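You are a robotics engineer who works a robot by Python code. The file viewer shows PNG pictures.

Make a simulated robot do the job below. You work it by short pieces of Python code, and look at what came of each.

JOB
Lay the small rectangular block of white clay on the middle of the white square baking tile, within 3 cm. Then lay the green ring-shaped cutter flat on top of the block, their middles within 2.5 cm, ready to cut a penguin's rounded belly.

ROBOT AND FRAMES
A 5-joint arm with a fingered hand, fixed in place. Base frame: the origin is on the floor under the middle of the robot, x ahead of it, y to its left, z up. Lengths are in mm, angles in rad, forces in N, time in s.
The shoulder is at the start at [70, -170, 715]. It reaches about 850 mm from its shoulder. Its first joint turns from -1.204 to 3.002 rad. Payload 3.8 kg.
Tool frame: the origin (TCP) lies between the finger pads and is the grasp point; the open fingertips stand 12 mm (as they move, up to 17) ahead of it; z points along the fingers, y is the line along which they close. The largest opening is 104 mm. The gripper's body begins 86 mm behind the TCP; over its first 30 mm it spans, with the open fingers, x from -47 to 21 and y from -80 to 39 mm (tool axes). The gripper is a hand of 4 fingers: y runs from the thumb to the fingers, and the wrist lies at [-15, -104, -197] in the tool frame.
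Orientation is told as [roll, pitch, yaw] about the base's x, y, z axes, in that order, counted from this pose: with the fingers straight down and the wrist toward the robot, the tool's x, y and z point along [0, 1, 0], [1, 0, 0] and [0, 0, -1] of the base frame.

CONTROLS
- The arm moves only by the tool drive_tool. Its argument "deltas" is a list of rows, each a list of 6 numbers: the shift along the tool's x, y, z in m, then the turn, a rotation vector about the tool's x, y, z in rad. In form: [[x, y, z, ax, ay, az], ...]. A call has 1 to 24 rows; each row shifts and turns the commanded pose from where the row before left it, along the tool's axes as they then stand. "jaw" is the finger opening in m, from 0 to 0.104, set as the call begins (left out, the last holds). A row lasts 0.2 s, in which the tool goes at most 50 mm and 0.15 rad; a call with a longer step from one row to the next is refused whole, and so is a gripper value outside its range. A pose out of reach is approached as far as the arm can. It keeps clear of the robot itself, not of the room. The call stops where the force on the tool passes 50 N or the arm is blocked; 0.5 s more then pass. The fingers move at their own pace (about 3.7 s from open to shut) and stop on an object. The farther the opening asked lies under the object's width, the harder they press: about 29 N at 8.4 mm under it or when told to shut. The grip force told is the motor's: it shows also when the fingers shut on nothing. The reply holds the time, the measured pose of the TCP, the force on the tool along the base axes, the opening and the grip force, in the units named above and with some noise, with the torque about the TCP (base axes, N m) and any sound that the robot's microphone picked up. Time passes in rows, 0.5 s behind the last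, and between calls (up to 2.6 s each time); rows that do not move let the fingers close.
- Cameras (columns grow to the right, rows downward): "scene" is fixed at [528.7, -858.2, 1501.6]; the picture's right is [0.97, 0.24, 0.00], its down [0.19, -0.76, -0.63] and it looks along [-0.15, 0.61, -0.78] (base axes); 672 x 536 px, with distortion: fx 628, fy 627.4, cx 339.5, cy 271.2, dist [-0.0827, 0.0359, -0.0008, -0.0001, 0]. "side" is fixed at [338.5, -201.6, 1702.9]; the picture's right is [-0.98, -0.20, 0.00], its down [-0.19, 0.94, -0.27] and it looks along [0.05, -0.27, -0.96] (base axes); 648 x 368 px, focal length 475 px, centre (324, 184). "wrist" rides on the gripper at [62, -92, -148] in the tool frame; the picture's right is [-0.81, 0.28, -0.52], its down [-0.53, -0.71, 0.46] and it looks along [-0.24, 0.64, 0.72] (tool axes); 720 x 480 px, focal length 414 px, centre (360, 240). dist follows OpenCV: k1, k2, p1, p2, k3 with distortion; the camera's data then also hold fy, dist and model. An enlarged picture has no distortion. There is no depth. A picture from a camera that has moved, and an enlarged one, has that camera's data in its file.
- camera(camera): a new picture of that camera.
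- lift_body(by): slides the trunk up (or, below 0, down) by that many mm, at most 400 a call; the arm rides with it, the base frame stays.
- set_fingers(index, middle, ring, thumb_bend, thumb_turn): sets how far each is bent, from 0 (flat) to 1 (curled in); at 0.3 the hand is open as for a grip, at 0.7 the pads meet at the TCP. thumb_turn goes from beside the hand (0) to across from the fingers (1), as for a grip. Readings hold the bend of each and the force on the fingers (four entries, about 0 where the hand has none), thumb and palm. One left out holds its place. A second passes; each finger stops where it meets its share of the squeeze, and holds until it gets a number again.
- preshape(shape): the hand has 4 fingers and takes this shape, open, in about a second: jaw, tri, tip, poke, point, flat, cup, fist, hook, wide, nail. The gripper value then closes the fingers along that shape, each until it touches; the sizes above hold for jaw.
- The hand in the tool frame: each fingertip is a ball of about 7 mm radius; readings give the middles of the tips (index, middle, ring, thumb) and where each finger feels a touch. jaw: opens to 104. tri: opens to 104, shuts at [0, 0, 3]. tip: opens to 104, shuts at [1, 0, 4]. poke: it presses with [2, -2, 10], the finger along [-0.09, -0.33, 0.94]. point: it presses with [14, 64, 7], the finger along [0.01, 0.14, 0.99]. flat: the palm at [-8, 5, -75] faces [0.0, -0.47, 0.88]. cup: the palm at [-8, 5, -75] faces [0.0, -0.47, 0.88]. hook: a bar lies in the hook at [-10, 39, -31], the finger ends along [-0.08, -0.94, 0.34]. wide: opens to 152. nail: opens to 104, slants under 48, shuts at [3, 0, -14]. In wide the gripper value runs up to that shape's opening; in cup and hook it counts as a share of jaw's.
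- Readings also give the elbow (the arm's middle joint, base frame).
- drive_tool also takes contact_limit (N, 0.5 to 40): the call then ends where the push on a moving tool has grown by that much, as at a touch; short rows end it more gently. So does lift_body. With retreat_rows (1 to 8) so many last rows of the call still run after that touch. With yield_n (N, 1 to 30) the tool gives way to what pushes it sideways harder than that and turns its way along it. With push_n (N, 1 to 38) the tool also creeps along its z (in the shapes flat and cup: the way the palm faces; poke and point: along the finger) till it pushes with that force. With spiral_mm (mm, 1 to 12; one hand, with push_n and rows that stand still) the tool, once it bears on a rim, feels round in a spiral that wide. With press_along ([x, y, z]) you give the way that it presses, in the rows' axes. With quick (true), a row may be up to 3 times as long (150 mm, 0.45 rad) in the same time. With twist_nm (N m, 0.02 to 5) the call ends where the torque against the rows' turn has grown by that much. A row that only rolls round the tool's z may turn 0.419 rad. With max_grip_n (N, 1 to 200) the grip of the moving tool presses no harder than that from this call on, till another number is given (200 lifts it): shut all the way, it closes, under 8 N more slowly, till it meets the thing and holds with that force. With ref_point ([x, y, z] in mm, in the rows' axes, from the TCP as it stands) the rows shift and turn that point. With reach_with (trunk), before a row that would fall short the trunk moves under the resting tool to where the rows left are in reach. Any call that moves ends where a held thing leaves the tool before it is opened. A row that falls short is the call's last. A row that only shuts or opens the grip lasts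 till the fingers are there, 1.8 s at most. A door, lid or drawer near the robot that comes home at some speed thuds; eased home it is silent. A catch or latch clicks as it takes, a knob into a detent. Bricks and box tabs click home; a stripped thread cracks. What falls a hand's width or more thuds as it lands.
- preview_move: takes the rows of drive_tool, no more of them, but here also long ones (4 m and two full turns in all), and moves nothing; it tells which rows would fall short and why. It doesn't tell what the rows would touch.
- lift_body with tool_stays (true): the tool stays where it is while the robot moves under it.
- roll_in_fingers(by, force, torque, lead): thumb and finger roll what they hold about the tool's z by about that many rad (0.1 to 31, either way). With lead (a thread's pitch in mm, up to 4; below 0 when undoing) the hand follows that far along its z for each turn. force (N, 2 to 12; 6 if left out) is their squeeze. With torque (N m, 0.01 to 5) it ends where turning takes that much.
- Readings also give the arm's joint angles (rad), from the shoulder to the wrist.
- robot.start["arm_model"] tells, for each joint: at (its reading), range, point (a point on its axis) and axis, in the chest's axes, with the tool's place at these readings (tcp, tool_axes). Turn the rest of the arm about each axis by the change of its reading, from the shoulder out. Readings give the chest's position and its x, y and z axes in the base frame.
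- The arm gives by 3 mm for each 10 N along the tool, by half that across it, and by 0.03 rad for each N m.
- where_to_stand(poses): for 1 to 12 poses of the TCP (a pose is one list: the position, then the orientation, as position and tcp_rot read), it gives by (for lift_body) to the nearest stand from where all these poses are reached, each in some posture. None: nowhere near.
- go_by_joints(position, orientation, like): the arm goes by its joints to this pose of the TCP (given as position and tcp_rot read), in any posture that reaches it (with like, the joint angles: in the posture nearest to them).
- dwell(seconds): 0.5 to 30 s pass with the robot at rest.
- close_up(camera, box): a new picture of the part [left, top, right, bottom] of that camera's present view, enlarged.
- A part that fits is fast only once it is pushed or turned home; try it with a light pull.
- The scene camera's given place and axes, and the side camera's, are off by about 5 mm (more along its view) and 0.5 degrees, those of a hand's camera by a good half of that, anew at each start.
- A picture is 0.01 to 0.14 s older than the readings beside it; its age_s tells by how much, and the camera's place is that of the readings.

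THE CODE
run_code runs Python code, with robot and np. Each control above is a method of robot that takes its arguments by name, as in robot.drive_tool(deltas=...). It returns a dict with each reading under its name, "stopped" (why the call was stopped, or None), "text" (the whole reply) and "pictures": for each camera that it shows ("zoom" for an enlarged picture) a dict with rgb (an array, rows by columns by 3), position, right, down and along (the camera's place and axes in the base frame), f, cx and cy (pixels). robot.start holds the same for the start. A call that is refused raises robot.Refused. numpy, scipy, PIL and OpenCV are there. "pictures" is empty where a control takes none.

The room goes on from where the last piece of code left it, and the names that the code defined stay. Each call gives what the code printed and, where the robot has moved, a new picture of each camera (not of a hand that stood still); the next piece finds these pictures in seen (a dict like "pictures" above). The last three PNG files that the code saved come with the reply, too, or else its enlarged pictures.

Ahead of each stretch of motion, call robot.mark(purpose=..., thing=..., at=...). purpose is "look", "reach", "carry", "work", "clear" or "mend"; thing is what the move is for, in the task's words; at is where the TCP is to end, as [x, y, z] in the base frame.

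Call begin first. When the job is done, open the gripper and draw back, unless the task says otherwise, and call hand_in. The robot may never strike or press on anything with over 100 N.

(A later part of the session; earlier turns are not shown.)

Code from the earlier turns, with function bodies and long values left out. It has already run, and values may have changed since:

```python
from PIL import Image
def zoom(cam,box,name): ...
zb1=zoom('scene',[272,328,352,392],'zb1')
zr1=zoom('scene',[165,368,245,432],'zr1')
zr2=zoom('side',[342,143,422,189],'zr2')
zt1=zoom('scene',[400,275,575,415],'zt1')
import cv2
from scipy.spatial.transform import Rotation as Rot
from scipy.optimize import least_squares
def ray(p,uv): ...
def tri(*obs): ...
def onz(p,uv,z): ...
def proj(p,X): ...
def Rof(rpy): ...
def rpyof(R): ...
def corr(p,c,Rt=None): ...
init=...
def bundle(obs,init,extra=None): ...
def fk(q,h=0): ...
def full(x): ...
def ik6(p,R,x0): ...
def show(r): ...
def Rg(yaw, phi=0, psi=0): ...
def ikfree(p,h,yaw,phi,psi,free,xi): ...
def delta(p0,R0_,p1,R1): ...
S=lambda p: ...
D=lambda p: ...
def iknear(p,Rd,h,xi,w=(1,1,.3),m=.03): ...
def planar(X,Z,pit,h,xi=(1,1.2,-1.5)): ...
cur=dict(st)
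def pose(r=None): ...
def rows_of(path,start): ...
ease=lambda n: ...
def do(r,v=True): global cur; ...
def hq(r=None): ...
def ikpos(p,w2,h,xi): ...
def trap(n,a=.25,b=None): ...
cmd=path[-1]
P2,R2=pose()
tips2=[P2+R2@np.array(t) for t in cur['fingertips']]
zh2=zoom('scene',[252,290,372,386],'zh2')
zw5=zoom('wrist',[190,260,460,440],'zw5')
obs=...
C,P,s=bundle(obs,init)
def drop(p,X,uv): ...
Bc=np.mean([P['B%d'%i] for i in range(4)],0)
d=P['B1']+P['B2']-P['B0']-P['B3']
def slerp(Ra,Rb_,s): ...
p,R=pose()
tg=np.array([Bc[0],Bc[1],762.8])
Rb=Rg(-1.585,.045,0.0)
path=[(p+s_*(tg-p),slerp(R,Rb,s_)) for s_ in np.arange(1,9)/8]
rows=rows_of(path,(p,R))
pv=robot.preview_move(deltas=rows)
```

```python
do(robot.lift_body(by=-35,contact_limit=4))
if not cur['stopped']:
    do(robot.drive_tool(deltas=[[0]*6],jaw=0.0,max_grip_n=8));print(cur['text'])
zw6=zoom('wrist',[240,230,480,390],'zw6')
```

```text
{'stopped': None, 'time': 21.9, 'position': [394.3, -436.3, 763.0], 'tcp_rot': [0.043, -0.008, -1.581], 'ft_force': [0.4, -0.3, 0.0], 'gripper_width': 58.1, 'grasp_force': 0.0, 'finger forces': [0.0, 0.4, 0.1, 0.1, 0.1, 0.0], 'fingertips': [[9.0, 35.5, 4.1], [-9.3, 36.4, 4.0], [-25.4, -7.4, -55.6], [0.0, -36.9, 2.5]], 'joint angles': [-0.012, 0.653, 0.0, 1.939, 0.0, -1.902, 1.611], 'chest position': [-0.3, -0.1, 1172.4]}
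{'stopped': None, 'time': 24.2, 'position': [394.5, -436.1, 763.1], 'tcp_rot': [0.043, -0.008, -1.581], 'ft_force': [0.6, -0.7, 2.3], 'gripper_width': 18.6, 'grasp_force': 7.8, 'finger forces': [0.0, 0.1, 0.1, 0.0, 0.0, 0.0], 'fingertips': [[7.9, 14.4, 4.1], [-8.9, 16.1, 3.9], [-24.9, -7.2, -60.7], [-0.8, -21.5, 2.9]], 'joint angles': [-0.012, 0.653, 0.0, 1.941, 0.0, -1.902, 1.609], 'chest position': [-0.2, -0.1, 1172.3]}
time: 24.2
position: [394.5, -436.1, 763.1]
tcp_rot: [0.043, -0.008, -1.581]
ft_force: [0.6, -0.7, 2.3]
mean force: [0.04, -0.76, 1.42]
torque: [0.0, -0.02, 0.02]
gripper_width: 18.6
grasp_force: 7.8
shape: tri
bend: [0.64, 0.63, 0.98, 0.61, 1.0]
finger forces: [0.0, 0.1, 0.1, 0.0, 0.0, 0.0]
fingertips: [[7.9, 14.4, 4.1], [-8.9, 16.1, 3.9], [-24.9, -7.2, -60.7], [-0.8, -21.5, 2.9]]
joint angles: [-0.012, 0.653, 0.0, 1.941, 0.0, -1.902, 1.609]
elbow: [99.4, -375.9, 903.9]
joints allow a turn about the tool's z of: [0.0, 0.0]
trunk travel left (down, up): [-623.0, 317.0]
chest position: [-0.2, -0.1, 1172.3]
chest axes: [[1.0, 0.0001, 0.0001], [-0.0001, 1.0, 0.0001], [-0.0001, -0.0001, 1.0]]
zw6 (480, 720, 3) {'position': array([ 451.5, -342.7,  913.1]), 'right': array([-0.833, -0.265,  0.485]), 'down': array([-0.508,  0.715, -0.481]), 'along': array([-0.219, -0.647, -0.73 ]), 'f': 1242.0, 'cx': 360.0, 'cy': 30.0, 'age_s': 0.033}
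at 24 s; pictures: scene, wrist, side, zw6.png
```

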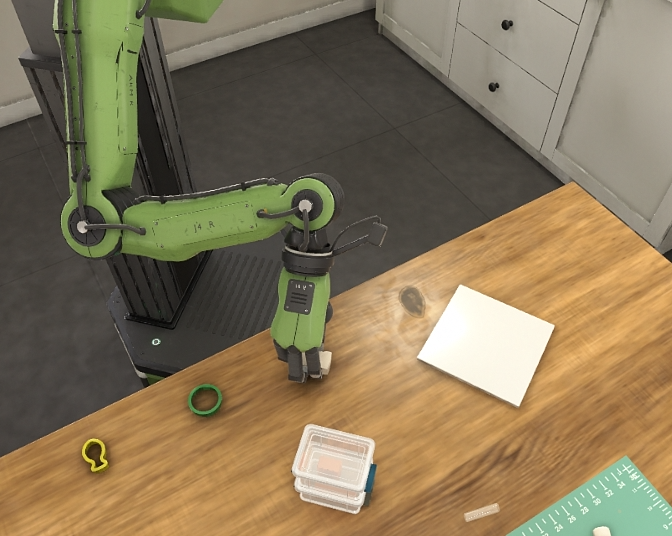

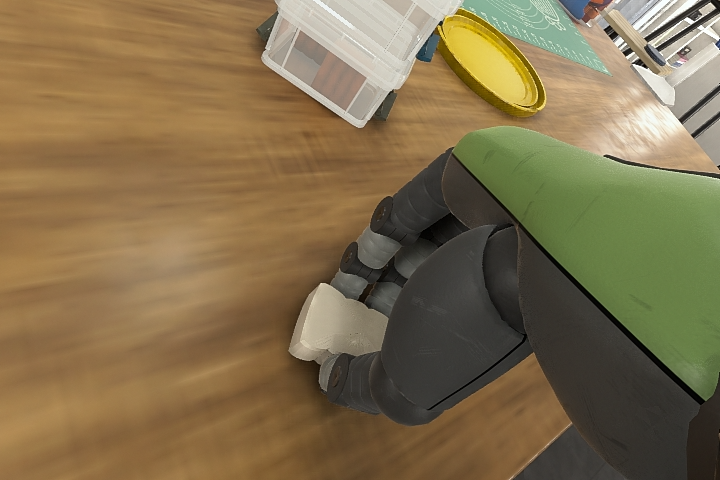

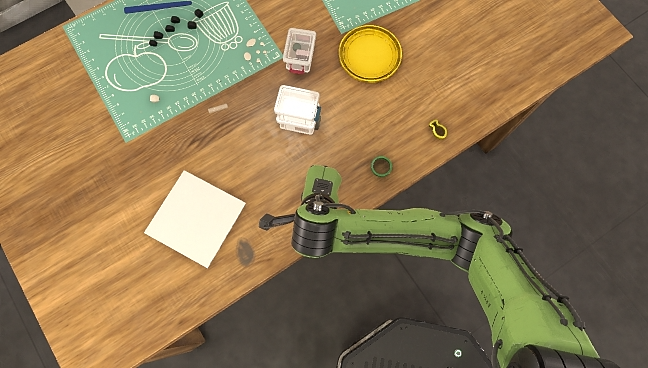

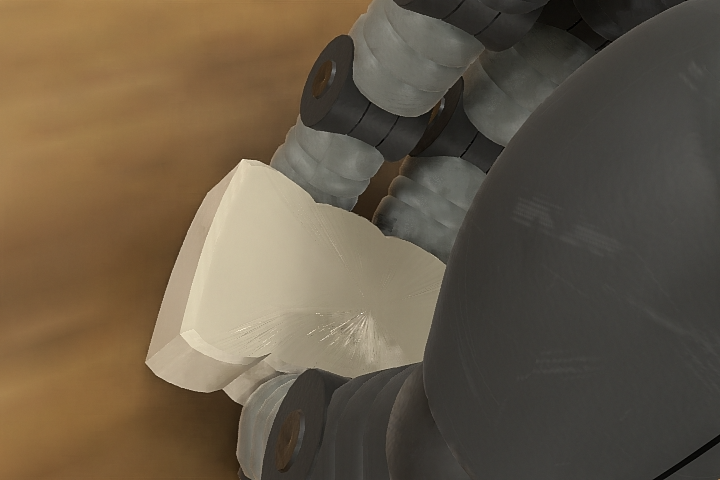

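```python
r=robot.close_up(camera='wrist',box=[240,230,480,390]);print(r['text']);zw7=r['pictures']['zoom'];Image.fromarray(zw7['rgb']).save('zw7.png')
zb3=zoom('scene',[272,328,352,392],'zb3')
```

```text
3.00 times; it has an f, cx and cy of its own
zb3 (538, 672, 3) {'position': array([ 528.7, -858.2, 1501.6]), 'right': array([0.97 , 0.243, 0.   ]), 'down': array([ 0.189, -0.755, -0.627]), 'along': array([-0.152,  0.609, -0.779]), 'f': 5233.4, 'cx': 566.1, 'cy': -474.5, 'age_s': 0.027}
at 24 s; pictures: zw7.png, zb3.png
```

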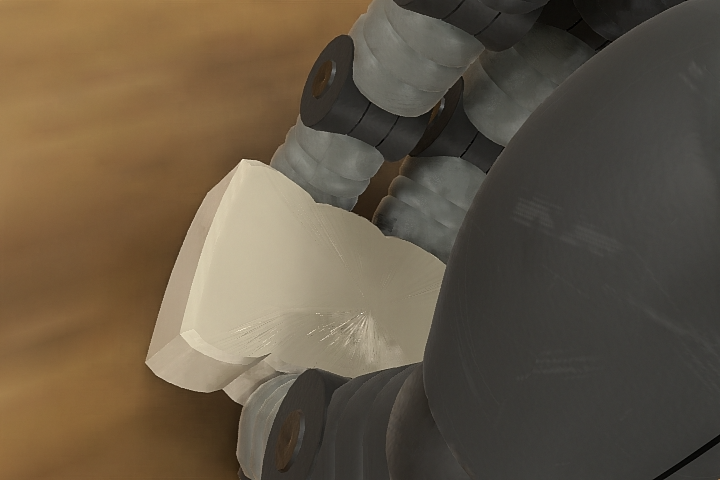

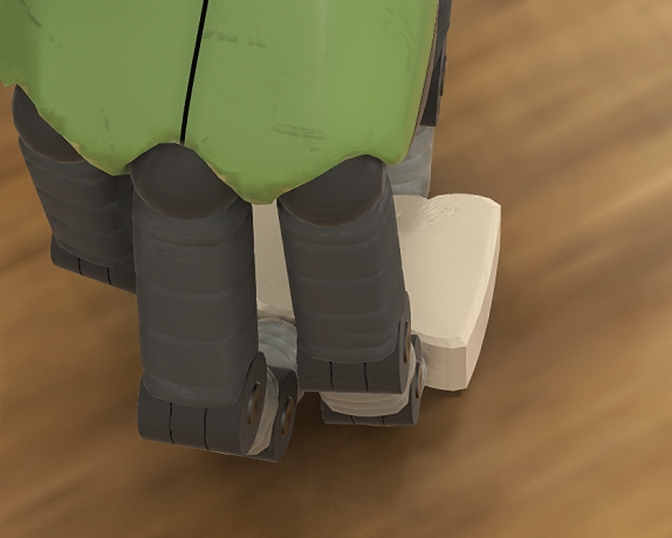

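```python
h,xq=hq();p,R=pose();pf,Rf,_=fk(full(xq),h);print(h,pf-p,Rot.from_matrix(R.T@Rf).as_rotvec())
Tc=np.mean([P['T%d'%i] for i in range(4)],0);print(Tc)
offb=R.T@(np.array([393.5,-432.8,p[2]])-p)
Rz=lambda a:Rot.from_euler('z',a).as_matrix()
def ikyaw(pt,Rref,h,xi,off=np.zeros(3),a0=0):
    def r(x):
        pp,RR,_=fk(full(x),h);return np.r_[pp+RR@off-pt,300*Rot.from_matrix(RR@(Rz(x[5])@Rref).T).as_rotvec()]
    s=least_squares(r,np.r_[xi[:5],a0]);return s.x,np.linalg.norm(s.fun)
xt,e=ikyaw(np.array([Tc[0],Tc[1],776]),R,h,np.array([.5,.33,1.42,-1.36,.49]),offb,1.);pt,Rt,_=fk(full(xt),h);print(xt,e,pt,rpyof(Rt))
def bez(pts,ss):
    pts=np.array(pts,float);t=np.linspace(0,1,400)[:,None]
    from math import comb
    n=len(pts)-1;c=sum(comb(n,i)*t**i*(1-t)**(n-i)*pts[i] for i in range(n+1))
    L=np.r_[0,np.cumsum(np.linalg.norm(np.diff(c,axis=0),axis=1))];L/=L[-1]
    return np.array([np.interp(ss,L,c[:,k]) for k in range(3)]).T
ss=ease(16);pts=bez([p,p+[0,0,60],pt+[0,0,55],pt],ss)
x,_,R_,_=iknear(p,R,h,xq,w=(1,1,1));print(Rot.from_matrix(R.T@R_).as_rotvec())
path=[]
for q_ in pts:
    f_=np.linalg.norm((q_-p)[:2])/np.linalg.norm((pt-p)[:2])
    x,pp,RR,el=iknear(q_,Rz(f_*xt[5])@R,h,x,w=(1,1,.5),m=.05);path.append((pp,RR));print(pp.round(1),rpyof(RR),x)
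rows=rows_of(path,(p,R));show(robot.preview_move(deltas=rows))
```

```text
456.0 [ 0.034 -0.605 -1.111] [ 0.001 -0.001 -0.003]
[ 623.186 -343.919  757.026]
[ 0.501  0.326  1.401 -1.328  0.55   0.972] 4.0976221372186876e-12 [ 626.475 -344.952  776.   ] [ 0.043 -0.008 -0.609]
[ 0.002  0.    -0.   ]
[ 394.7 -436.   765.8] [ 0.043 -0.008 -1.581] [-0.007  0.655  1.95  -1.916  1.609]
[ 396.9 -435.1  773.4] [ 0.042 -0.012 -1.574] [ 0.006  0.658  1.962 -1.935  1.595]
[ 404.6 -432.1  783.3] [ 0.042 -0.012 -1.541] [ 0.032  0.656  1.973 -1.947  1.553]
[ 418.4 -426.7  792.6] [ 0.044 -0.006 -1.479] [ 0.069  0.645  1.974 -1.938  1.482]
[ 436.8 -419.5  800.3] [ 0.047  0.002 -1.392] [ 0.112  0.624  1.962 -1.909  1.389]
[ 458.8 -410.8  806.3] [ 0.052  0.008 -1.288] [ 0.161  0.596  1.937 -1.863  1.279]
[ 483.1 -401.3  810.4] [ 0.056  0.011 -1.175] [ 0.212  0.561  1.899 -1.805  1.16 ]
[ 508.5 -391.3  812.6] [ 0.058  0.011 -1.062] [ 0.266  0.521  1.847 -1.74   1.039]
[ 534.1 -381.3  812.9] [ 0.058  0.007 -0.954] [ 0.319  0.48   1.783 -1.671  0.922]
[ 558.6 -371.6  811.4] [ 0.056  0.003 -0.857] [ 0.371  0.44   1.711 -1.603  0.815]
[ 581.  -362.8  807.9] [ 0.053 -0.001 -0.773] [ 0.418  0.403  1.634 -1.536  0.723]
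[ 600.1 -355.3  802.4] [ 0.048 -0.005 -0.704] [ 0.458  0.372  1.557 -1.472  0.648]
[ 614.8 -349.5  794.9] [ 0.045 -0.007 -0.653] [ 0.488  0.348  1.487 -1.414  0.593]
[ 623.6 -346.1  786.1] [ 0.043 -0.008 -0.622] [ 0.502  0.333  1.434 -1.366  0.561]
[ 626.3 -345.   778.7] [ 0.043 -0.008 -0.611] [ 0.503  0.327  1.408 -1.336  0.551]
[ 626.5 -345.   776. ] [ 0.043 -0.008 -0.609] [ 0.501  0.326  1.401 -1.328  0.55 ]
rows 16 max mm 27.400000000000002 max rad 0.113
every row is in reach
fingertips at the last pose, as now bent (base frame): [[643.0, -346.0, 771.0], [635.0, -362.0, 770.0], [605.0, -364.0, 833.0], [609.0, -334.0, 771.0]]
at 24 s; pictures: scene, wrist, side
```

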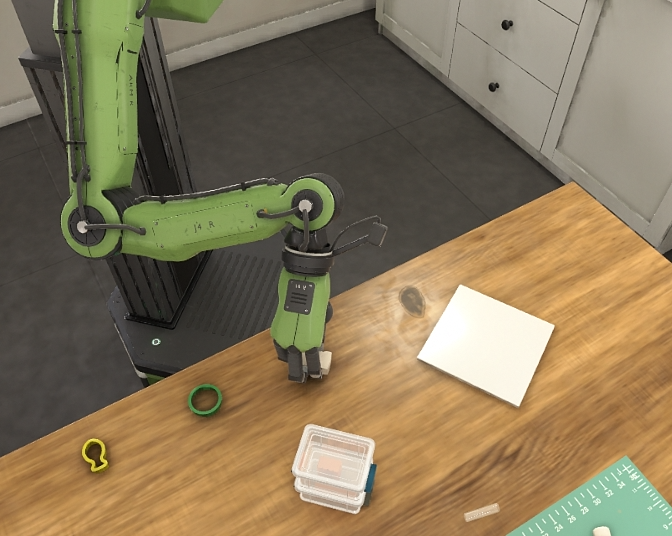

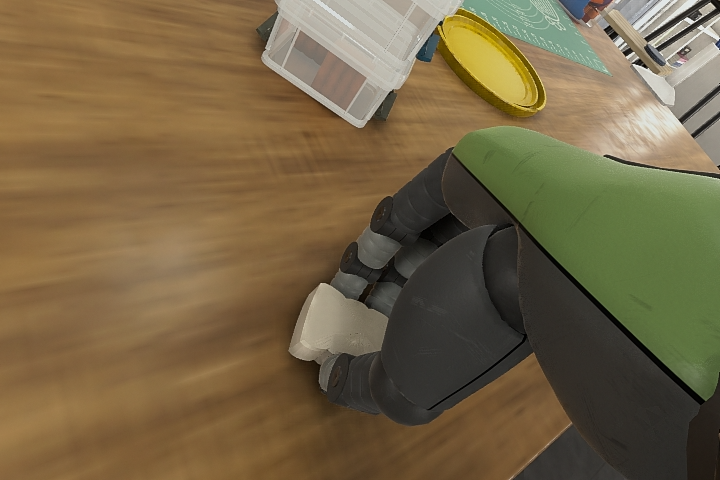

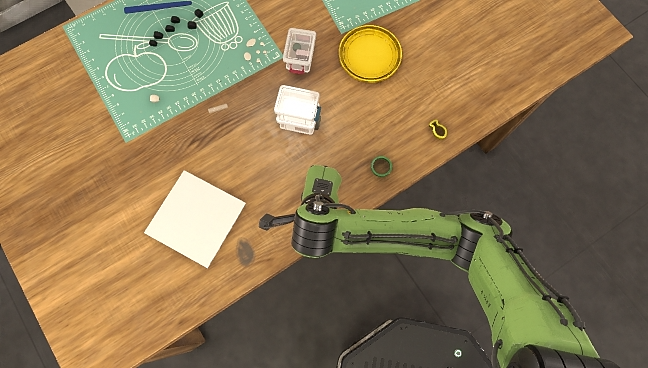

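```python
robot.mark(purpose='carry',thing='small rectangular block of white clay',at=[626,-345,770])
do(robot.drive_tool(deltas=rows,max_grip_n=5))
zw8=zoom('wrist',[240,230,480,390],'zw8')
zt3=zoom('scene',[400,275,575,415],'zt3')
```

```text
{'stopped': None, 'time': 27.8, 'position': [626.5, -345.7, 773.2], 'tcp_rot': [0.044, 0.0, -0.614], 'ft_force': [0.7, -0.4, -0.9], 'gripper_width': 15.8, 'grasp_force': 5.1, 'finger forces': [0.1, 0.1, 0.0, 0.0, 0.1, 0.0], 'fingertips': [[9.4, 13.3, 4.0], [-8.9, 16.1, 3.9], [-25.1, -4.0, -63.7], [-1.1, -20.0, 3.4]], 'joint angles': [0.504, 0.326, 0.0, 1.386, 0.0, -1.323, 0.552], 'chest position': [-0.2, -0.2, 1172.3]}
zw8 (480, 720, 3) {'position': array([ 583.7, -246.9,  925. ]), 'right': array([-0.253, -0.839,  0.482]), 'down': array([-0.878, -0.01 , -0.478]), 'along': array([ 0.406, -0.544, -0.734]), 'f': 1242.0, 'cx': 360.0, 'cy': 30.0, 'age_s': 0.032}
zt3 (538, 672, 3) {'position': array([ 528.7, -858.2, 1501.6]), 'right': array([0.97 , 0.243, 0.   ]), 'down': array([ 0.189, -0.755, -0.627]), 'along': array([-0.152,  0.609, -0.779]), 'f': 2361.4, 'cx': -227.8, 'cy': -13.5, 'age_s': 0.025}
at 28 s; pictures: scene, wrist, side, zw8.png, zt3.png
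```

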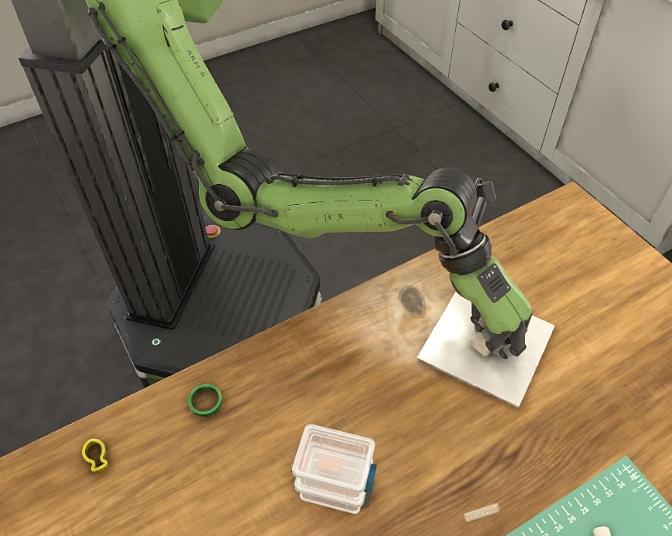

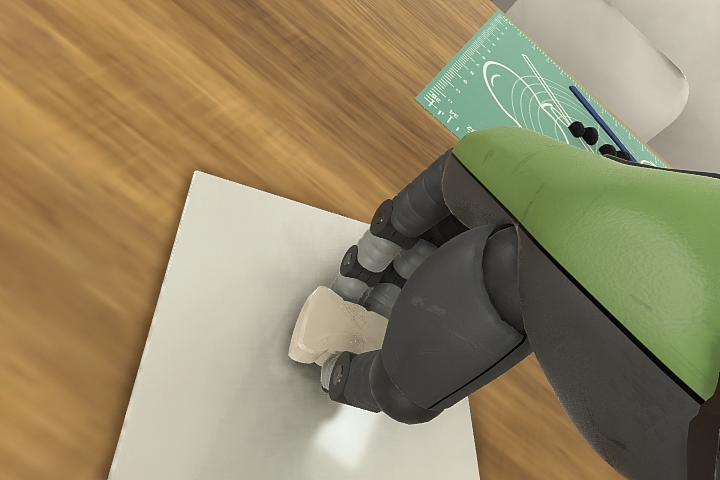

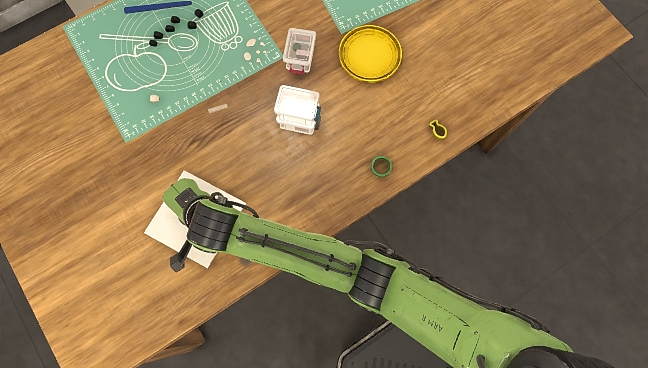

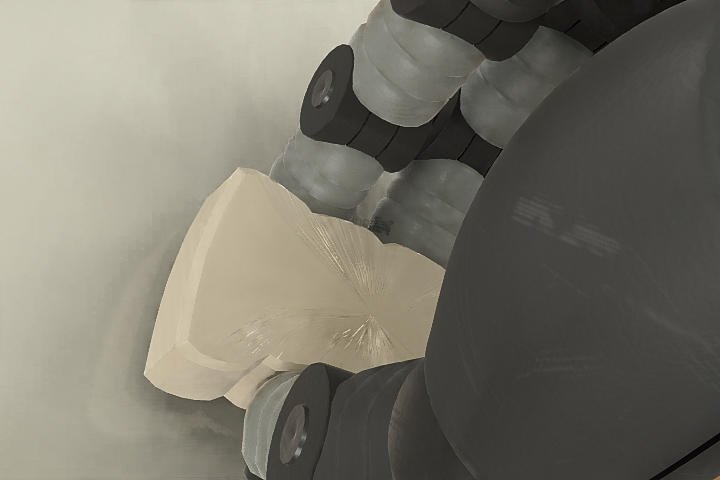

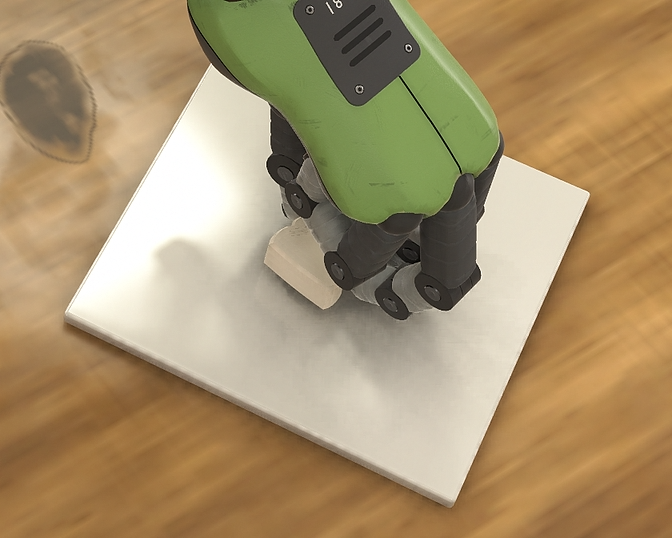

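```python
P3,R3=pose();w3=seen['wrist']
do(robot.lift_body(by=-3.2,contact_limit=2));print(cur['text'][:260])
robot.mark(purpose='clear',thing='small rectangular block of white clay',at=[626,-345,875])
do(robot.drive_tool(deltas=[[0]*6],jaw=0.062))
zw9=zoom('wrist',[240,230,480,390],'zw9')
x=np.array([-.86,1.17,1.65,-.42,1.57,570])
for yaw in(.2,0,-.2,-.4,-.5,-.6):
    x,e=ik6(np.array([271.5,-525,762]),Rg(yaw,0,-.02),x);print(yaw,x,round(e,2))
```

```text
{'stopped': None, 'time': 28.4, 'position': [625.7, -345.9, 771.2], 'tcp_rot': [0.042, -0.003, -0.612], 'ft_force': [-1.0, -0.3, 0.0], 'gripper_width': 15.8, 'grasp_force': 4.9, 'finger forces': [0.0, 0.1, 0.0, 0.0, 0.0, 0.0], 'fingertips': [[9.4, 13.3, 4.0], [-8.9, 16.1, 3.9], [-25.1, -4.0, -63.7], [-1.1, -20.0, 3.4]], 'joint angles': [0.504, 0.326, 0.0, 1.393, 0.0, -1.328, 0.553], 'chest position': [0.5, -0.9, 1167.7]}
time: 28.4
position: [625.7, -345.9, 771.2]
tcp_rot: [0.042, -0.003, -0.612]
ft_force: [-1.0, -0.3, 0.0]
torque: [-0.01, -0.01, -0.01]
gripper_width: 15.8
grasp_force: 4.9
shape: tri
bend: [0.65, 0.63, 1.0, 0.62, 1.0]
finger forces: [0.0, 0.1, 0.0, 0.0, 0.0, 0
{'stopped': None, 'time': 29.6, 'position': [626.1, -344.9, 770.2], 'tcp_rot': [0.042, -0.002, -0.613], 'ft_force': [-0.4, 0.0, -0.9], 'gripper_width': 62.9, 'grasp_force': 0.0, 'finger forces': [0.0, 0.0, 0.0, 0.0, 0.0, 0.0], 'fingertips': [[9.1, 37.7, 3.7], [-9.0, 38.2, 4.1], [-24.8, -7.0, -55.9], [0.0, -39.6, 2.6]], 'joint angles': [0.503, 0.326, 0.0, 1.395, 0.0, -1.328, 0.553], 'chest position': [0.2, -0.7, 1167.9]}
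zw9 (480, 720, 3) {'position': array([ 581. , -245.7,  921. ]), 'right': array([-0.255, -0.838,  0.482]), 'down': array([-0.877, -0.009, -0.48 ]), 'along': array([ 0.407, -0.546, -0.733]), 'f': 1242.0, 'cx': 360.0, 'cy': 30.0, 'age_s': 0.023}
0.2 [ -0.947   1.32    1.448   0.25    1.161 549.444] 0.0
0 [ -0.905   1.245   1.496   0.075   1.246 562.564] 0.0
-0.2 [ -0.863   1.176   1.543  -0.105   1.331 573.221] 0.0
-0.4 [ -0.823   1.116   1.591  -0.291   1.422 580.262] 0.0
-0.5 [ -0.807   1.094   1.618  -0.387   1.475 581.528] 0.0
-0.6 [ -0.798   1.085   1.651  -0.486   1.543 579.778] 0.0
at 30 s; pictures: scene, wrist, side, zw9.png
```

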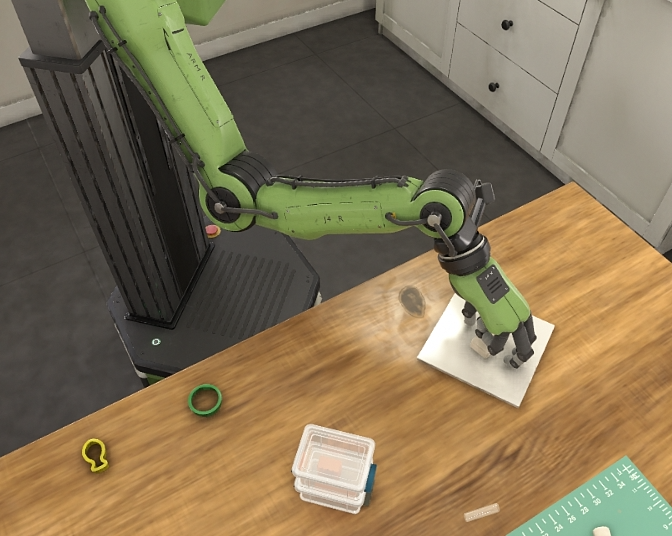

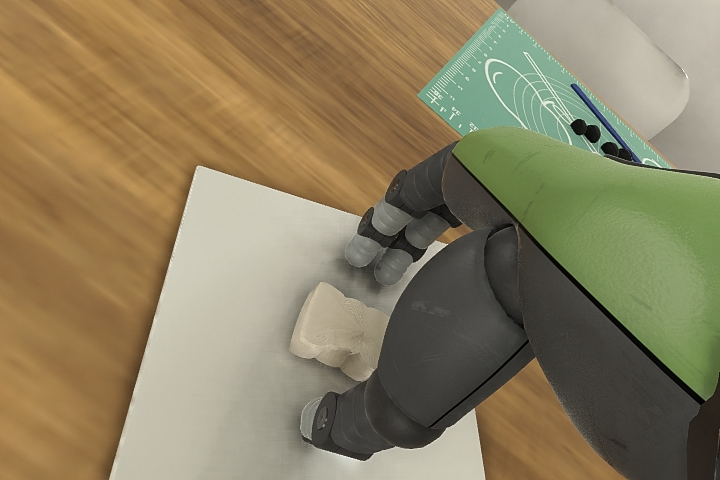

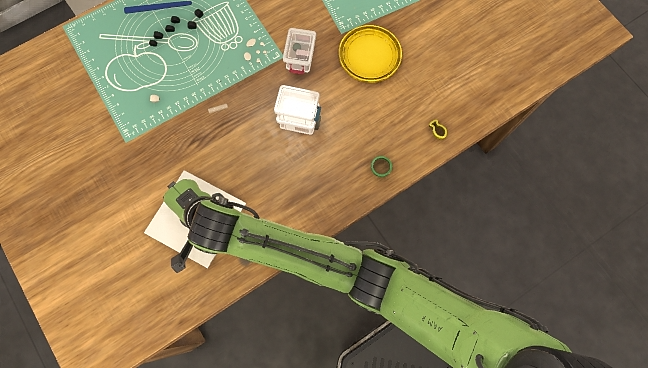

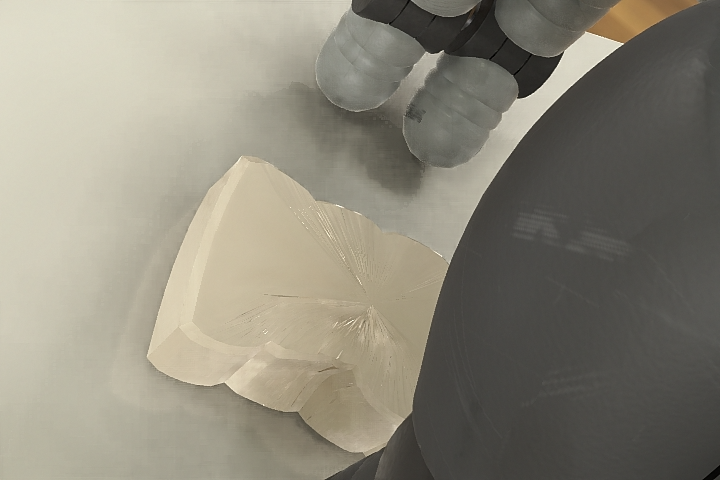

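```python
P4,R4=pose();w4=seen['wrist']
obs+=[('wrist',w3,R3,(195,171),'T1',2),('wrist',w4,R4,(197.5,166),'T1',2)]
C,P,s=bundle(obs,init)
h,xq=hq();p,R=pose();print(h)
for H in(575,):
    p1=p+[0,0,H-h];pr=np.array([P['R'][0],P['R'][1],762.])
    Rr=Rg(-.25,0,-.02)
    pts=bez([p1,(p1+pr)/2+[0,0,50],pr+[0,0,110],pr],np.arange(1,21)/20);x=xq
    for i,q_ in enumerate(pts):
        f_=np.linalg.norm((q_-p1)[:2])/np.linalg.norm((pr-p1)[:2])
        x,pp,RR,el=iknear(q_,slerp(R,Rr,f_),H,x,w=(1,1,.7),m=.05);print(pp.round(1),rpyof(RR),x,el[3].round())
```

```text
cost 14.824773072970858
[[ 3.836 -0.174 -2.96   6.62  -2.118 -4.468]
 [-2.006 -0.071 -0.273 -0.027  7.063 -4.686]
 [-2.444  5.742  3.216 -2.157  5.049  1.074]]
T0 [ 573.062 -250.975  756.299] [0.744 0.911 1.117]
T1 [ 715.51  -293.035  756.348] [0.774 0.658 1.02 ]
T2 [ 673.124 -435.854  756.332] [0.889 1.064 1.117]
T3 [ 531.177 -393.831  756.369] [0.727 1.007 1.12 ]
B0 [ 370.64  -420.589  763.562] [0.753 0.904 1.704]
B1 [ 416.659 -421.786  764.364] [0.587 0.797 1.521]
B2 [ 416.31  -448.548  764.651] [0.602 0.885 1.469]
B3 [ 370.426 -447.905  764.69 ] [0.721 0.898 1.506]
R [ 271.948 -525.216  759.802] [1.104 1.223 2.057]
C [742.117  35.668 749.175] [1.067 1.289 1.656]
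453.0
[ 606.2 -355.   890.5] [ 0.019 -0.015 -0.621] [ 0.441  0.354  1.473 -1.35   0.569] [ 233. -288. 1015.]
[ 586.2 -365.2  888.9] [-0.004 -0.03  -0.63 ] [ 0.379  0.387  1.548 -1.369  0.588] [ 214. -298. 1009.]
[ 566.3 -375.3  887.3] [-0.027 -0.046 -0.639] [ 0.317  0.421  1.618 -1.381  0.612] [ 194. -309. 1005.]
[ 546.3 -385.5  885.6] [-0.049 -0.065 -0.646] [ 0.251  0.459  1.684 -1.387  0.642] [ 174. -321. 1003.]
[ 526.4 -395.6  883.9] [-0.07  -0.086 -0.651] [ 0.183  0.5    1.746 -1.384  0.678] [ 153. -333. 1003.]
[ 506.5 -405.8  882. ] [-0.088 -0.11  -0.653] [ 0.108  0.547  1.804 -1.37   0.722] [ 131. -347. 1005.]
[ 486.6 -415.9  879.9] [-0.102 -0.139 -0.65 ] [ 0.025  0.601  1.859 -1.341  0.779] [ 107. -362. 1011.]
[ 466.7 -426.   877.6] [-0.108 -0.174 -0.637] [-0.072  0.668  1.909 -1.287  0.854] [  80. -380. 1023.]
[ 446.8 -436.2  874.9] [-0.096 -0.219 -0.604] [-0.201  0.764  1.954 -1.18   0.969] [  50. -405. 1044.]
[ 427.  -446.3  871.9] [ 0.007 -0.282 -0.465] [-0.458  1.013  1.954 -0.813  1.265] [  17. -458. 1116.]
[ 407.2 -456.3  868.3] [ 0.085 -0.206 -0.33 ] [-0.68   1.3    1.884 -0.5    1.565] [  36. -497. 1201.]
[ 387.6 -466.3  864. ] [ 0.017  0.003 -0.368] [-1.     1.774  1.879 -0.517  2.087] [ 143. -503. 1302.]
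[ 368.2 -476.2  858.7] [-0.038 -0.046 -0.403] [-0.945  1.626  1.925 -0.636  1.925] [ 102. -509. 1277.]
[ 349.1 -485.9  852.2] [-0.1   -0.051 -0.45 ] [-0.959  1.589  1.951 -0.738  1.894] [  92. -510. 1270.]
[ 330.4 -495.4  844.2] [-0.146 -0.041 -0.481] [-0.984  1.568  1.954 -0.79   1.879] [  85. -510. 1265.]
[ 312.6 -504.5  834.1] [-0.175 -0.017 -0.495] [-1.013  1.552  1.936 -0.793  1.865] [  80. -510. 1262.]
[ 296.4 -512.8  821. ] [-0.18   0.02  -0.482] [-1.039  1.533  1.892 -0.732  1.841] [  74. -509. 1258.]
[ 283.2 -519.5  804.3] [-0.139  0.074 -0.418] [-1.052  1.501  1.805 -0.561  1.781] [  64. -509. 1253.]
[ 274.7 -523.9  784.1] [-0.005  0.069 -0.254] [-0.979  1.359  1.63  -0.203  1.568] [  27. -502. 1226.]
[ 271.9 -525.2  762. ] [-0.   -0.02 -0.25] [-0.853  1.161  1.555 -0.151  1.354] [ -13. -482. 1179.]
at 30 s; pictures: none, as the robot has not moved
```

```python
x=np.array([-.43,.72,1.49,-1.,1.64,640])
for yaw in(-1.4,-1.2,-1.1,-1.0,-.9):
    x,e=ik6(pr,Rg(yaw,0,-.024),x);print(yaw,x,round(e,2))
for H in(630,):
    p1=p+[0,0,H-h]
    xr,e=ikyaw(pr,Rg(-1.,0,-.024),H,np.array([-.47,.74,1.44,-.75,1.47]));Rr=fk(full(xr),H)[1];print(xr,e,rpyof(Rr))
    pts=bez([p1,(p1+pr)/2+[0,0,30],pr+[0,0,80],pr],np.arange(1,21)/20);x=xq
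    for i,q_ in enumerate(pts):
        f_=np.linalg.norm((q_-p1)[:2])/np.linalg.norm((pr-p1)[:2])
        x,pp,RR,el=iknear(q_,slerp(R,Rr,f_),H,x,w=(1,1,.7),m=.05);print(pp.round(1),rpyof(RR),x,el[3].round())
    for z in (795,785,775):
        x,pp,RR,el=iknear(np.r_[pr[:2],z],Rr,H,xr,w=(1,1,.3),m=.05);print(pp.round(1),rpyof(RR),x,el[3].round())
    print(ikyaw(np.array([623,-344,783]),Rr,H,np.array([.5,.25,.8,-.7,.37])))
```

```text
-1.4 [ -0.436   0.742   1.568  -1.127   1.727 620.406] 0.0
-1.2 [ -0.508   0.788   1.585  -0.969   1.637 618.817] 0.0
-1.1 [ -0.539   0.808   1.581  -0.882   1.588 619.167] 0.0
-1.0 [ -0.562   0.823   1.567  -0.789   1.532 621.184] 0.0
-0.9 [ -0.569   0.821   1.528  -0.684   1.456 627.992] 0.0
[-0.567  0.817  1.518 -0.666  1.44   0.115] 2.789716375617324e-13 [ 0.    -0.024 -0.885]
[ 606.8 -354.7  940.4] [ 0.031 -0.008 -0.639] [ 0.441  0.352  1.456 -1.34   0.59 ] [ 233. -287. 1070.]
[ 587.5 -364.6  933.8] [ 0.02  -0.015 -0.666] [ 0.381  0.381  1.514 -1.35   0.63 ] [ 214. -296. 1064.]
[ 568.1 -374.4  927.3] [ 0.009 -0.023 -0.693] [ 0.319  0.411  1.568 -1.356  0.673] [ 196. -306. 1059.]
[ 548.7 -384.3  920.8] [-0.001 -0.033 -0.719] [ 0.258  0.442  1.617 -1.356  0.72 ] [ 177. -316. 1056.]
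[ 529.4 -394.2  914.3] [-0.01  -0.043 -0.744] [ 0.194  0.476  1.662 -1.352  0.769] [ 157. -326. 1055.]
[ 510.  -404.   907.8] [-0.018 -0.055 -0.767] [ 0.13   0.511  1.702 -1.343  0.823] [ 138. -336. 1056.]
[ 490.6 -413.9  901.2] [-0.025 -0.068 -0.788] [ 0.063  0.548  1.738 -1.327  0.881] [ 118. -347. 1058.]
[ 471.3 -423.7  894.6] [-0.029 -0.081 -0.807] [-0.006  0.587  1.769 -1.305  0.942] [  98. -358. 1063.]
[ 452.  -433.5  887.9] [-0.031 -0.094 -0.822] [-0.078  0.629  1.795 -1.275  1.009] [  78. -370. 1070.]
[ 432.7 -443.3  880.9] [-0.031 -0.106 -0.834] [-0.153  0.673  1.815 -1.236  1.08 ] [  59. -382. 1079.]
[ 413.6 -453.1  873.7] [-0.027 -0.116 -0.841] [-0.231  0.72   1.829 -1.188  1.156] [  40. -394. 1090.]
[ 394.5 -462.8  866.1] [-0.02  -0.123 -0.844] [-0.311  0.77   1.835 -1.13   1.235] [  23. -406. 1104.]
[ 375.6 -472.4  858.1] [-0.011 -0.124 -0.844] [-0.39   0.819  1.833 -1.065  1.316] [   9. -418. 1120.]
[ 356.9 -482.   849.4] [-0.002 -0.117 -0.844] [-0.465  0.865  1.821 -0.998  1.393] [  -2. -429. 1135.]
[ 338.5 -491.3  839.9] [ 0.004 -0.105 -0.845] [-0.53   0.903  1.8   -0.933  1.459] [ -11. -437. 1149.]
[ 320.7 -500.4  829.3] [ 0.007 -0.088 -0.851] [-0.582  0.926  1.77  -0.875  1.51 ] [ -17. -442. 1159.]
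[ 303.7 -509.   817. ] [ 0.006 -0.07  -0.861] [-0.617  0.933  1.73  -0.822  1.538] [ -23. -443. 1163.]
[ 288.4 -516.8  802.2] [ 0.003 -0.052 -0.872] [-0.63   0.918  1.677 -0.771  1.541] [ -28. -440. 1161.]
[ 276.6 -522.8  783.9] [ 0.001 -0.036 -0.882] [-0.615  0.879  1.607 -0.719  1.509] [ -31. -432. 1151.]
[ 271.9 -525.2  762. ] [ 0.    -0.024 -0.885] [-0.567  0.817  1.518 -0.666  1.44 ] [ -30. -418. 1134.]
[ 271.9 -525.2  795. ] [ 0.001 -0.037 -0.881] [-0.666  0.931  1.648 -0.728  1.574] [ -32. -443. 1168.]
[ 271.9 -525.2  785. ] [ 0.    -0.034 -0.885] [-0.634  0.893  1.61  -0.714  1.531] [ -32. -435. 1156.]
[ 271.9 -525.2  775. ] [ 0.    -0.03  -0.887] [-0.604  0.858  1.571 -0.695  1.49 ] [ -32. -427. 1146.]
(array([ 0.505,  0.259,  0.807, -0.69 ,  0.37 ,  0.462]), np.float64(3.9852732320915957e-13))
at 30 s; pictures: none, as the robot has not moved
```

```python
robot.mark(purpose='clear',thing='small rectangular block of white clay',at=[626,-345,947])
do(robot.lift_body(by=630-h))
h,xq=hq();p,R=pose();pg=np.r_[pr[:2],790]
pts=bez([p,(p+pg)/2+[0,0,15],pg+[0,0,35],pg],trap(15,.25,.35));x=xq;path=[]
for q_ in pts:
    f_=np.linalg.norm((q_-p)[:2])/np.linalg.norm((pg-p)[:2])
    x,pp,RR,el=iknear(q_,slerp(R,Rr,f_),h,x,w=(1,1,.7),m=.05);path.append((pp,RR))
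rows=rows_of(path,(p,R));pv=robot.preview_move(deltas=rows);show(pv)
if 'every row' in pv['text'] and not cur['stopped']:
    robot.mark(purpose='reach',thing='green ring-shaped cutter',at=[272,-525,762])
    do(robot.drive_tool(deltas=rows))
    P5,R5=pose();tips5=[P5+R5@np.array(t) for t in cur['fingertips']]
    zw10=zoom('wrist',[190,260,460,440],'zw10');print(proj(corr(zw10,C[2],R5),P['R']))
    zb4=zoom('scene',[446,308,526,372],'zb4')
    zb5=zoom('side',[155,197,235,243],'zb5')
```

```text
{'stopped': None, 'time': 32.4, 'position': [625.9, -346.4, 946.0], 'tcp_rot': [0.042, -0.002, -0.613], 'ft_force': [-0.6, 0.4, -1.3], 'gripper_width': 62.9, 'grasp_force': 0.0, 'finger forces': [0.1, 0.0, 0.0, 0.1, 0.1, 0.0], 'fingertips': [[9.1, 37.7, 3.7], [-9.0, 38.2, 4.1], [-24.8, -7.0, -55.9], [0.0, -39.6, 2.6]], 'joint angles': [0.503, 0.326, 0.0, 1.393, 0.0, -1.328, 0.553], 'chest position': [0.2, -0.1, 1343.6]}
rows 15 max mm 41.0 max rad 0.05
every row is in reach
fingertips at the last pose, as now bent (base frame): [[305.0, -549.0, 789.0], [291.0, -561.0, 789.0], [248.0, -534.0, 847.0], [249.0, -496.0, 787.0]]
{'stopped': None, 'time': 35.6, 'position': [273.5, -526.6, 791.0], 'tcp_rot': [0.0, -0.038, -0.879], 'ft_force': [-0.5, 0.5, -0.2], 'gripper_width': 62.9, 'grasp_force': 0.0, 'finger forces': [0.0, 0.0, 0.0, 0.0, 0.1, 0.0], 'fingertips': [[9.1, 37.7, 3.7], [-9.0, 38.2, 4.1], [-24.8, -7.0, -55.9], [0.0, -39.6, 2.6]], 'joint angles': [-0.656, 0.923, 0.0, 1.635, 0.0, -0.721, 1.56], 'chest position': [-0.1, 0.0, 1343.6]}
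zw10 (480, 720, 3) {'position': array([ 257.7, -412.1,  935.8]), 'right': array([-0.461, -0.714,  0.528]), 'down': array([-0.854,  0.193, -0.484]), 'along': array([ 0.244, -0.673, -0.698]), 'f': 1104.0, 'cx': 453.3, 'cy': -53.3, 'age_s': 0.041}
[340.348 246.271]
zb4 (538, 672, 3) {'position': array([ 528.7, -858.2, 1501.6]), 'right': array([0.97 , 0.243, 0.   ]), 'down': array([ 0.189, -0.755, -0.627]), 'along': array([-0.152,  0.609, -0.779]), 'f': 5176.6, 'cx': -880.3, 'cy': -303.7, 'age_s': 0.035}
zb5 (368, 648, 3) {'position': array([ 338.5, -201.6, 1702.9]), 'right': array([-0.98 , -0.201,  0.   ]), 'down': array([-0.193,  0.943, -0.273]), 'along': array([ 0.055, -0.267, -0.962]), 'f': 3799.3, 'cx': 1356.0, 'cy': -104.0, 'age_s': 0.048}
at 36 s; pictures: scene, wrist, side, zw10.png, zb4.png, zb5.png
```

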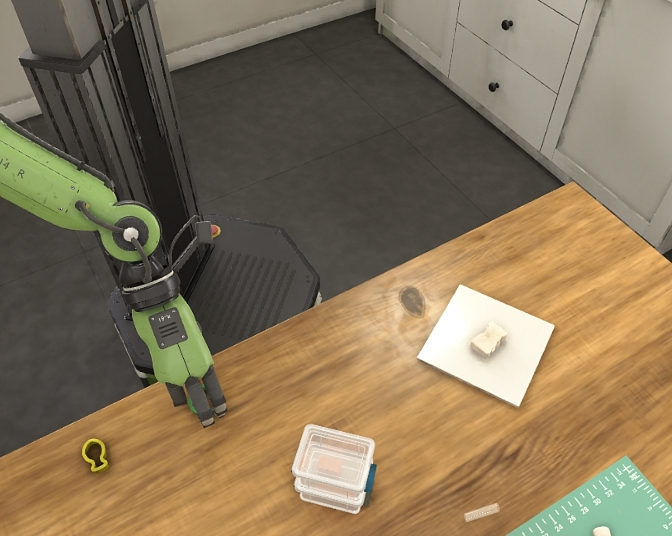

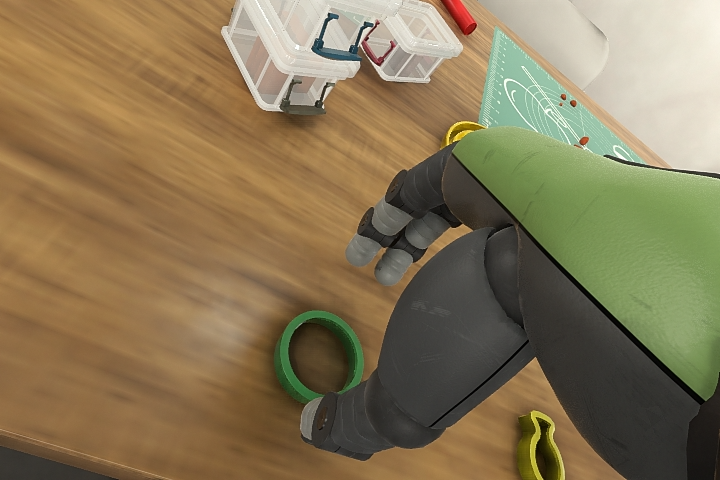

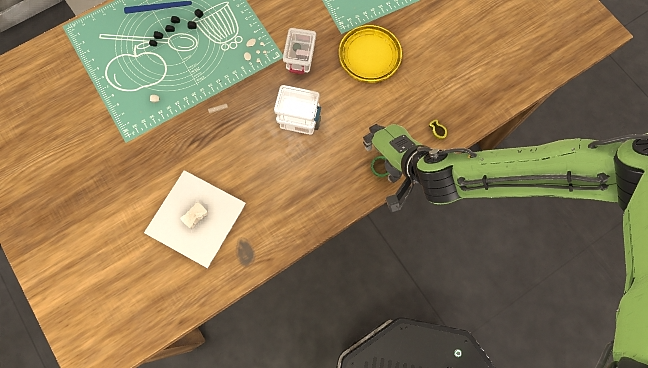

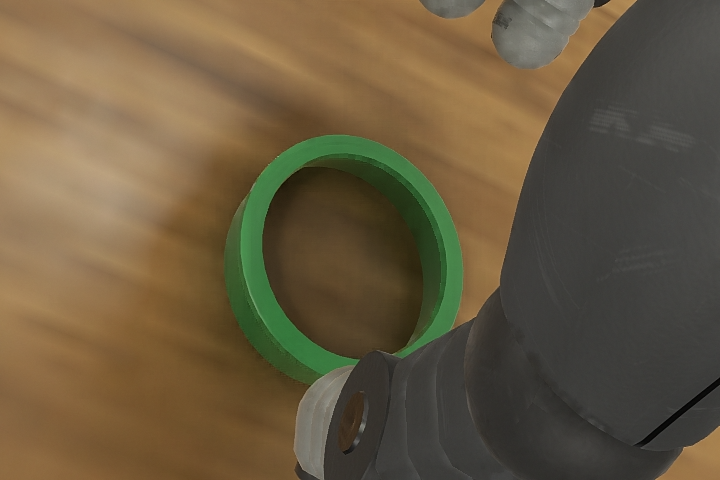

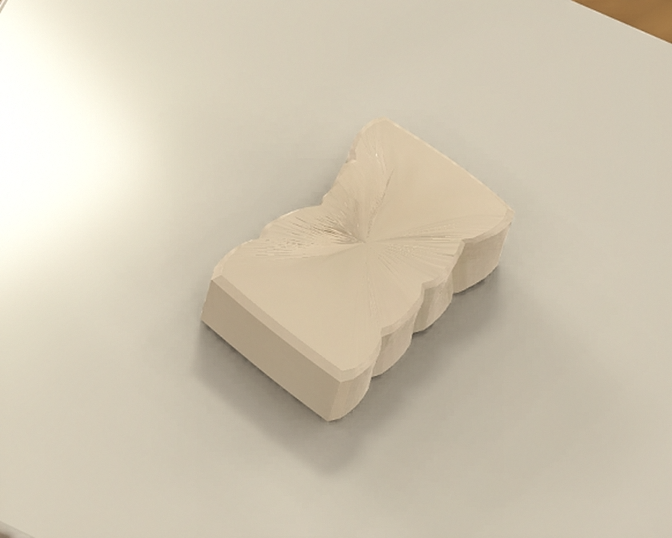

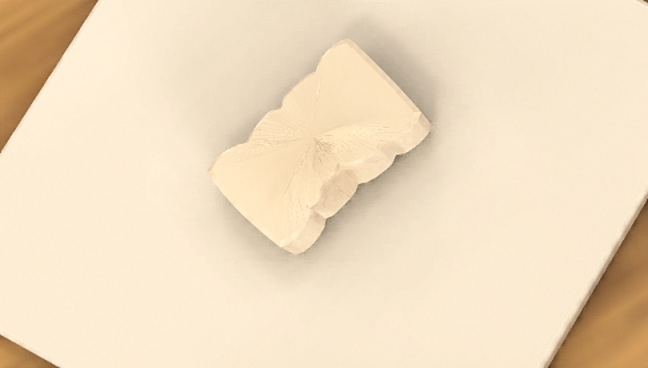

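```python
def edge(p):
    a=p['rgb'].astype(int);m=((a[...,1]>a[...,0]+8)&(a[...,1]>a[...,2]+8)).astype(np.uint8)
    m=cv2.morphologyEx(m,cv2.MORPH_OPEN,np.ones((3,3),np.uint8))
    cs,_=cv2.findContours(m,cv2.RETR_EXTERNAL,cv2.CHAIN_APPROX_NONE);c=max(cs,key=len)[:,0].astype(float)
    return cv2.convexHull(c.astype(np.float32))[:,0].astype(float)
views=[(corr(zw10,C[2],R5),edge(zw10)),(S(zr1),edge(zr1)),(D(zr2),edge(zr2))]
def rres(v):
    cx,cy,zt,zb,rt,rb=v;out=[]
    for q,e in views:
        for uv in e:
            a=np.linalg.norm(onz(q,uv,zt)[:2]-[cx,cy])-rt;b=np.linalg.norm(onz(q,uv,zb)[:2]-[cx,cy])-rb
            out.append(min(a,b))
    return np.array(out+[(zb-750)*2])
f=least_squares(rres,[272,-525,761,750,21.5,20],loss='soft_l1',f_scale=.4);print(f.x,np.std(f.fun));ring=f.x
ims=[]
for q,e in views[:2]:
    im=q['rgb'].copy()
    for z,r_,col in((ring[2],ring[4],(255,0,0)),(ring[3],ring[5],(0,0,255))):
        for a in np.linspace(0,6.28,90):
            u=proj(q,[ring[0]+r_*np.cos(a),ring[1]+r_*np.sin(a),z]);cv2.circle(im,tuple(int(round(k)) for k in u),1,col,-1)
    ims.append(im)
Image.fromarray(ims[0]).save('o1.png');Image.fromarray(ims[1]).save('o2.png')
N=[]
for a,b in [((211,279),(421,112)),((339,381),(347,39)),((515,211),(209,171)),((380,119),(284,246)),((367,241),(317,139))]:
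    X,e=tri((S(zb4),a),(D(zb5),b));N.append(X);print(X,e)
N=np.array(N);print(N[:4].mean(0),np.mean([P['T%d'%i] for i in range(4)],0))
```

```text
[ 271.888 -525.531  761.43   750.257   21.631   20.479] 1.011978833043639
[ 599.718 -358.932  770.924] [np.float64(0.2579105579333523), np.float64(0.2579105579334372)]
[ 622.568 -373.5    770.803] [np.float64(0.563978679537376), np.float64(0.5639786795372073)]
[ 647.458 -333.81   771.803] [np.float64(0.006344919863570977), np.float64(0.006344919863399515)]
[ 624.194 -319.429  770.565] [np.float64(0.24892548921874444), np.float64(0.24892548921872992)]
[ 623.379 -346.73   772.886] [np.float64(0.37381377514285763), np.float64(0.3738137751428149)]
[ 623.485 -346.418  771.024] [ 623.218 -343.424  756.337]
at 36 s; pictures: o1.png, o2.png
```

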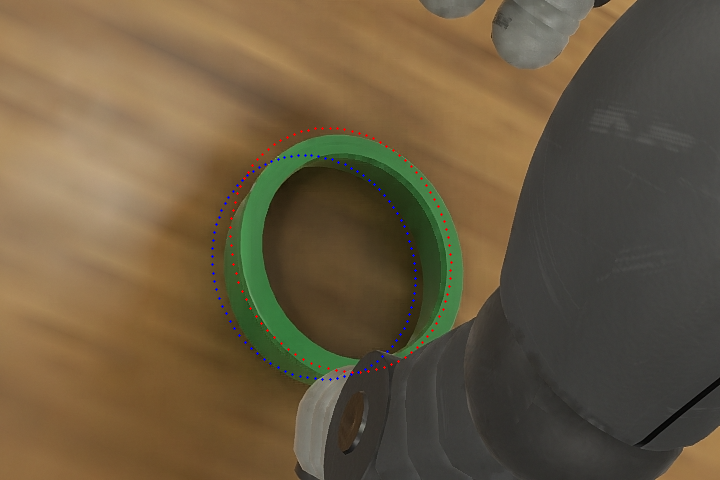

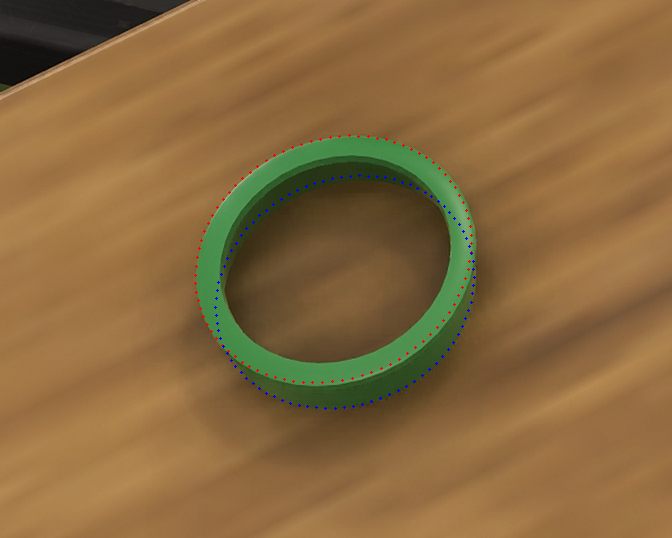

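```python
h,xq=hq();p,R=pose();pf,Rf,_=fk(full(xq),h);print(pf-p)
tg=np.array([271,-526,761.3]);x=xq;path=[]
for s_ in np.arange(1,7)/6:
    q_=pf+(tg-p)*[min(1,1.5*s_),min(1,1.5*s_),s_]
    x,pp,RR,el=iknear(q_,slerp(Rf,Rr,s_),h,x,w=(1,1,.3));path.append((pp,RR))
print(rpyof(RR))
rows=rows_of(path,(pf,Rf));pv=robot.preview_move(deltas=rows);show(pv)
if 'every row' in pv['text']:
    do(robot.drive_tool(deltas=rows,jaw=0.056,contact_limit=3))
    if not cur['stopped'] and abs(cur['position'][2]-761.3)<1.6:
        do(robot.drive_tool(deltas=[[0]*6],jaw=0.030,max_grip_n=5))
zw11=zoom('wrist',[240,230,480,390],'zw11');zr3=zoom('scene',[165,368,245,432],'zr3')
```

```text
[-0.748 -0.013  1.833]
[ 0.    -0.024 -0.885]
rows 6 max mm 5.0 max rad 0.003
every row is in reach
fingertips at the last pose, as now bent (base frame): [[302.0, -549.0, 759.0], [288.0, -560.0, 759.0], [246.0, -534.0, 817.0], [246.0, -495.0, 758.0]]
{'stopped': "stopped in row 6: the force on the tool changed by as much as was asked; the commanded pose now lies on the row's line, as far along as the tool got", 'time': 37.6, 'position': [270.1, -522.7, 762.2], 'tcp_rot': [0.0, -0.023, -0.882], 'ft_force': [0.3, -0.6, 1.9], 'gripper_width': 55.7, 'grasp_force': 0.1, 'finger forces': [0.0, 0.1, 0.0, 0.0, 2.1, 0.1], 'fingertips': [[8.5, 35.5, 4.1], [-8.7, 35.3, 4.1], [-24.5, -6.6, -54.6], [0.1, -35.7, 2.5]], 'joint angles': [-0.581, 0.827, 0.0, 1.534, 0.0, -0.672, 1.452], 'chest position': [-0.2, 0.2, 1343.6]}
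zw11 (480, 720, 3) {'position': array([ 256.5, -408.7,  907.8]), 'right': array([-0.46 , -0.718,  0.523]), 'down': array([-0.858,  0.206, -0.471]), 'along': array([ 0.231, -0.665, -0.71 ]), 'f': 1242.0, 'cx': 360.0, 'cy': 30.0, 'age_s': 0.016}
zr3 (538, 672, 3) {'position': array([ 528.7, -858.2, 1501.6]), 'right': array([0.97 , 0.243, 0.   ]), 'down': array([ 0.189, -0.755, -0.627]), 'along': array([-0.152,  0.609, -0.779]), 'f': 5139.4, 'cx': 1446.6, 'cy': -796.2, 'age_s': 0.043}
at 38 s; pictures: scene, wrist, side, zw11.png, zr3.png
```

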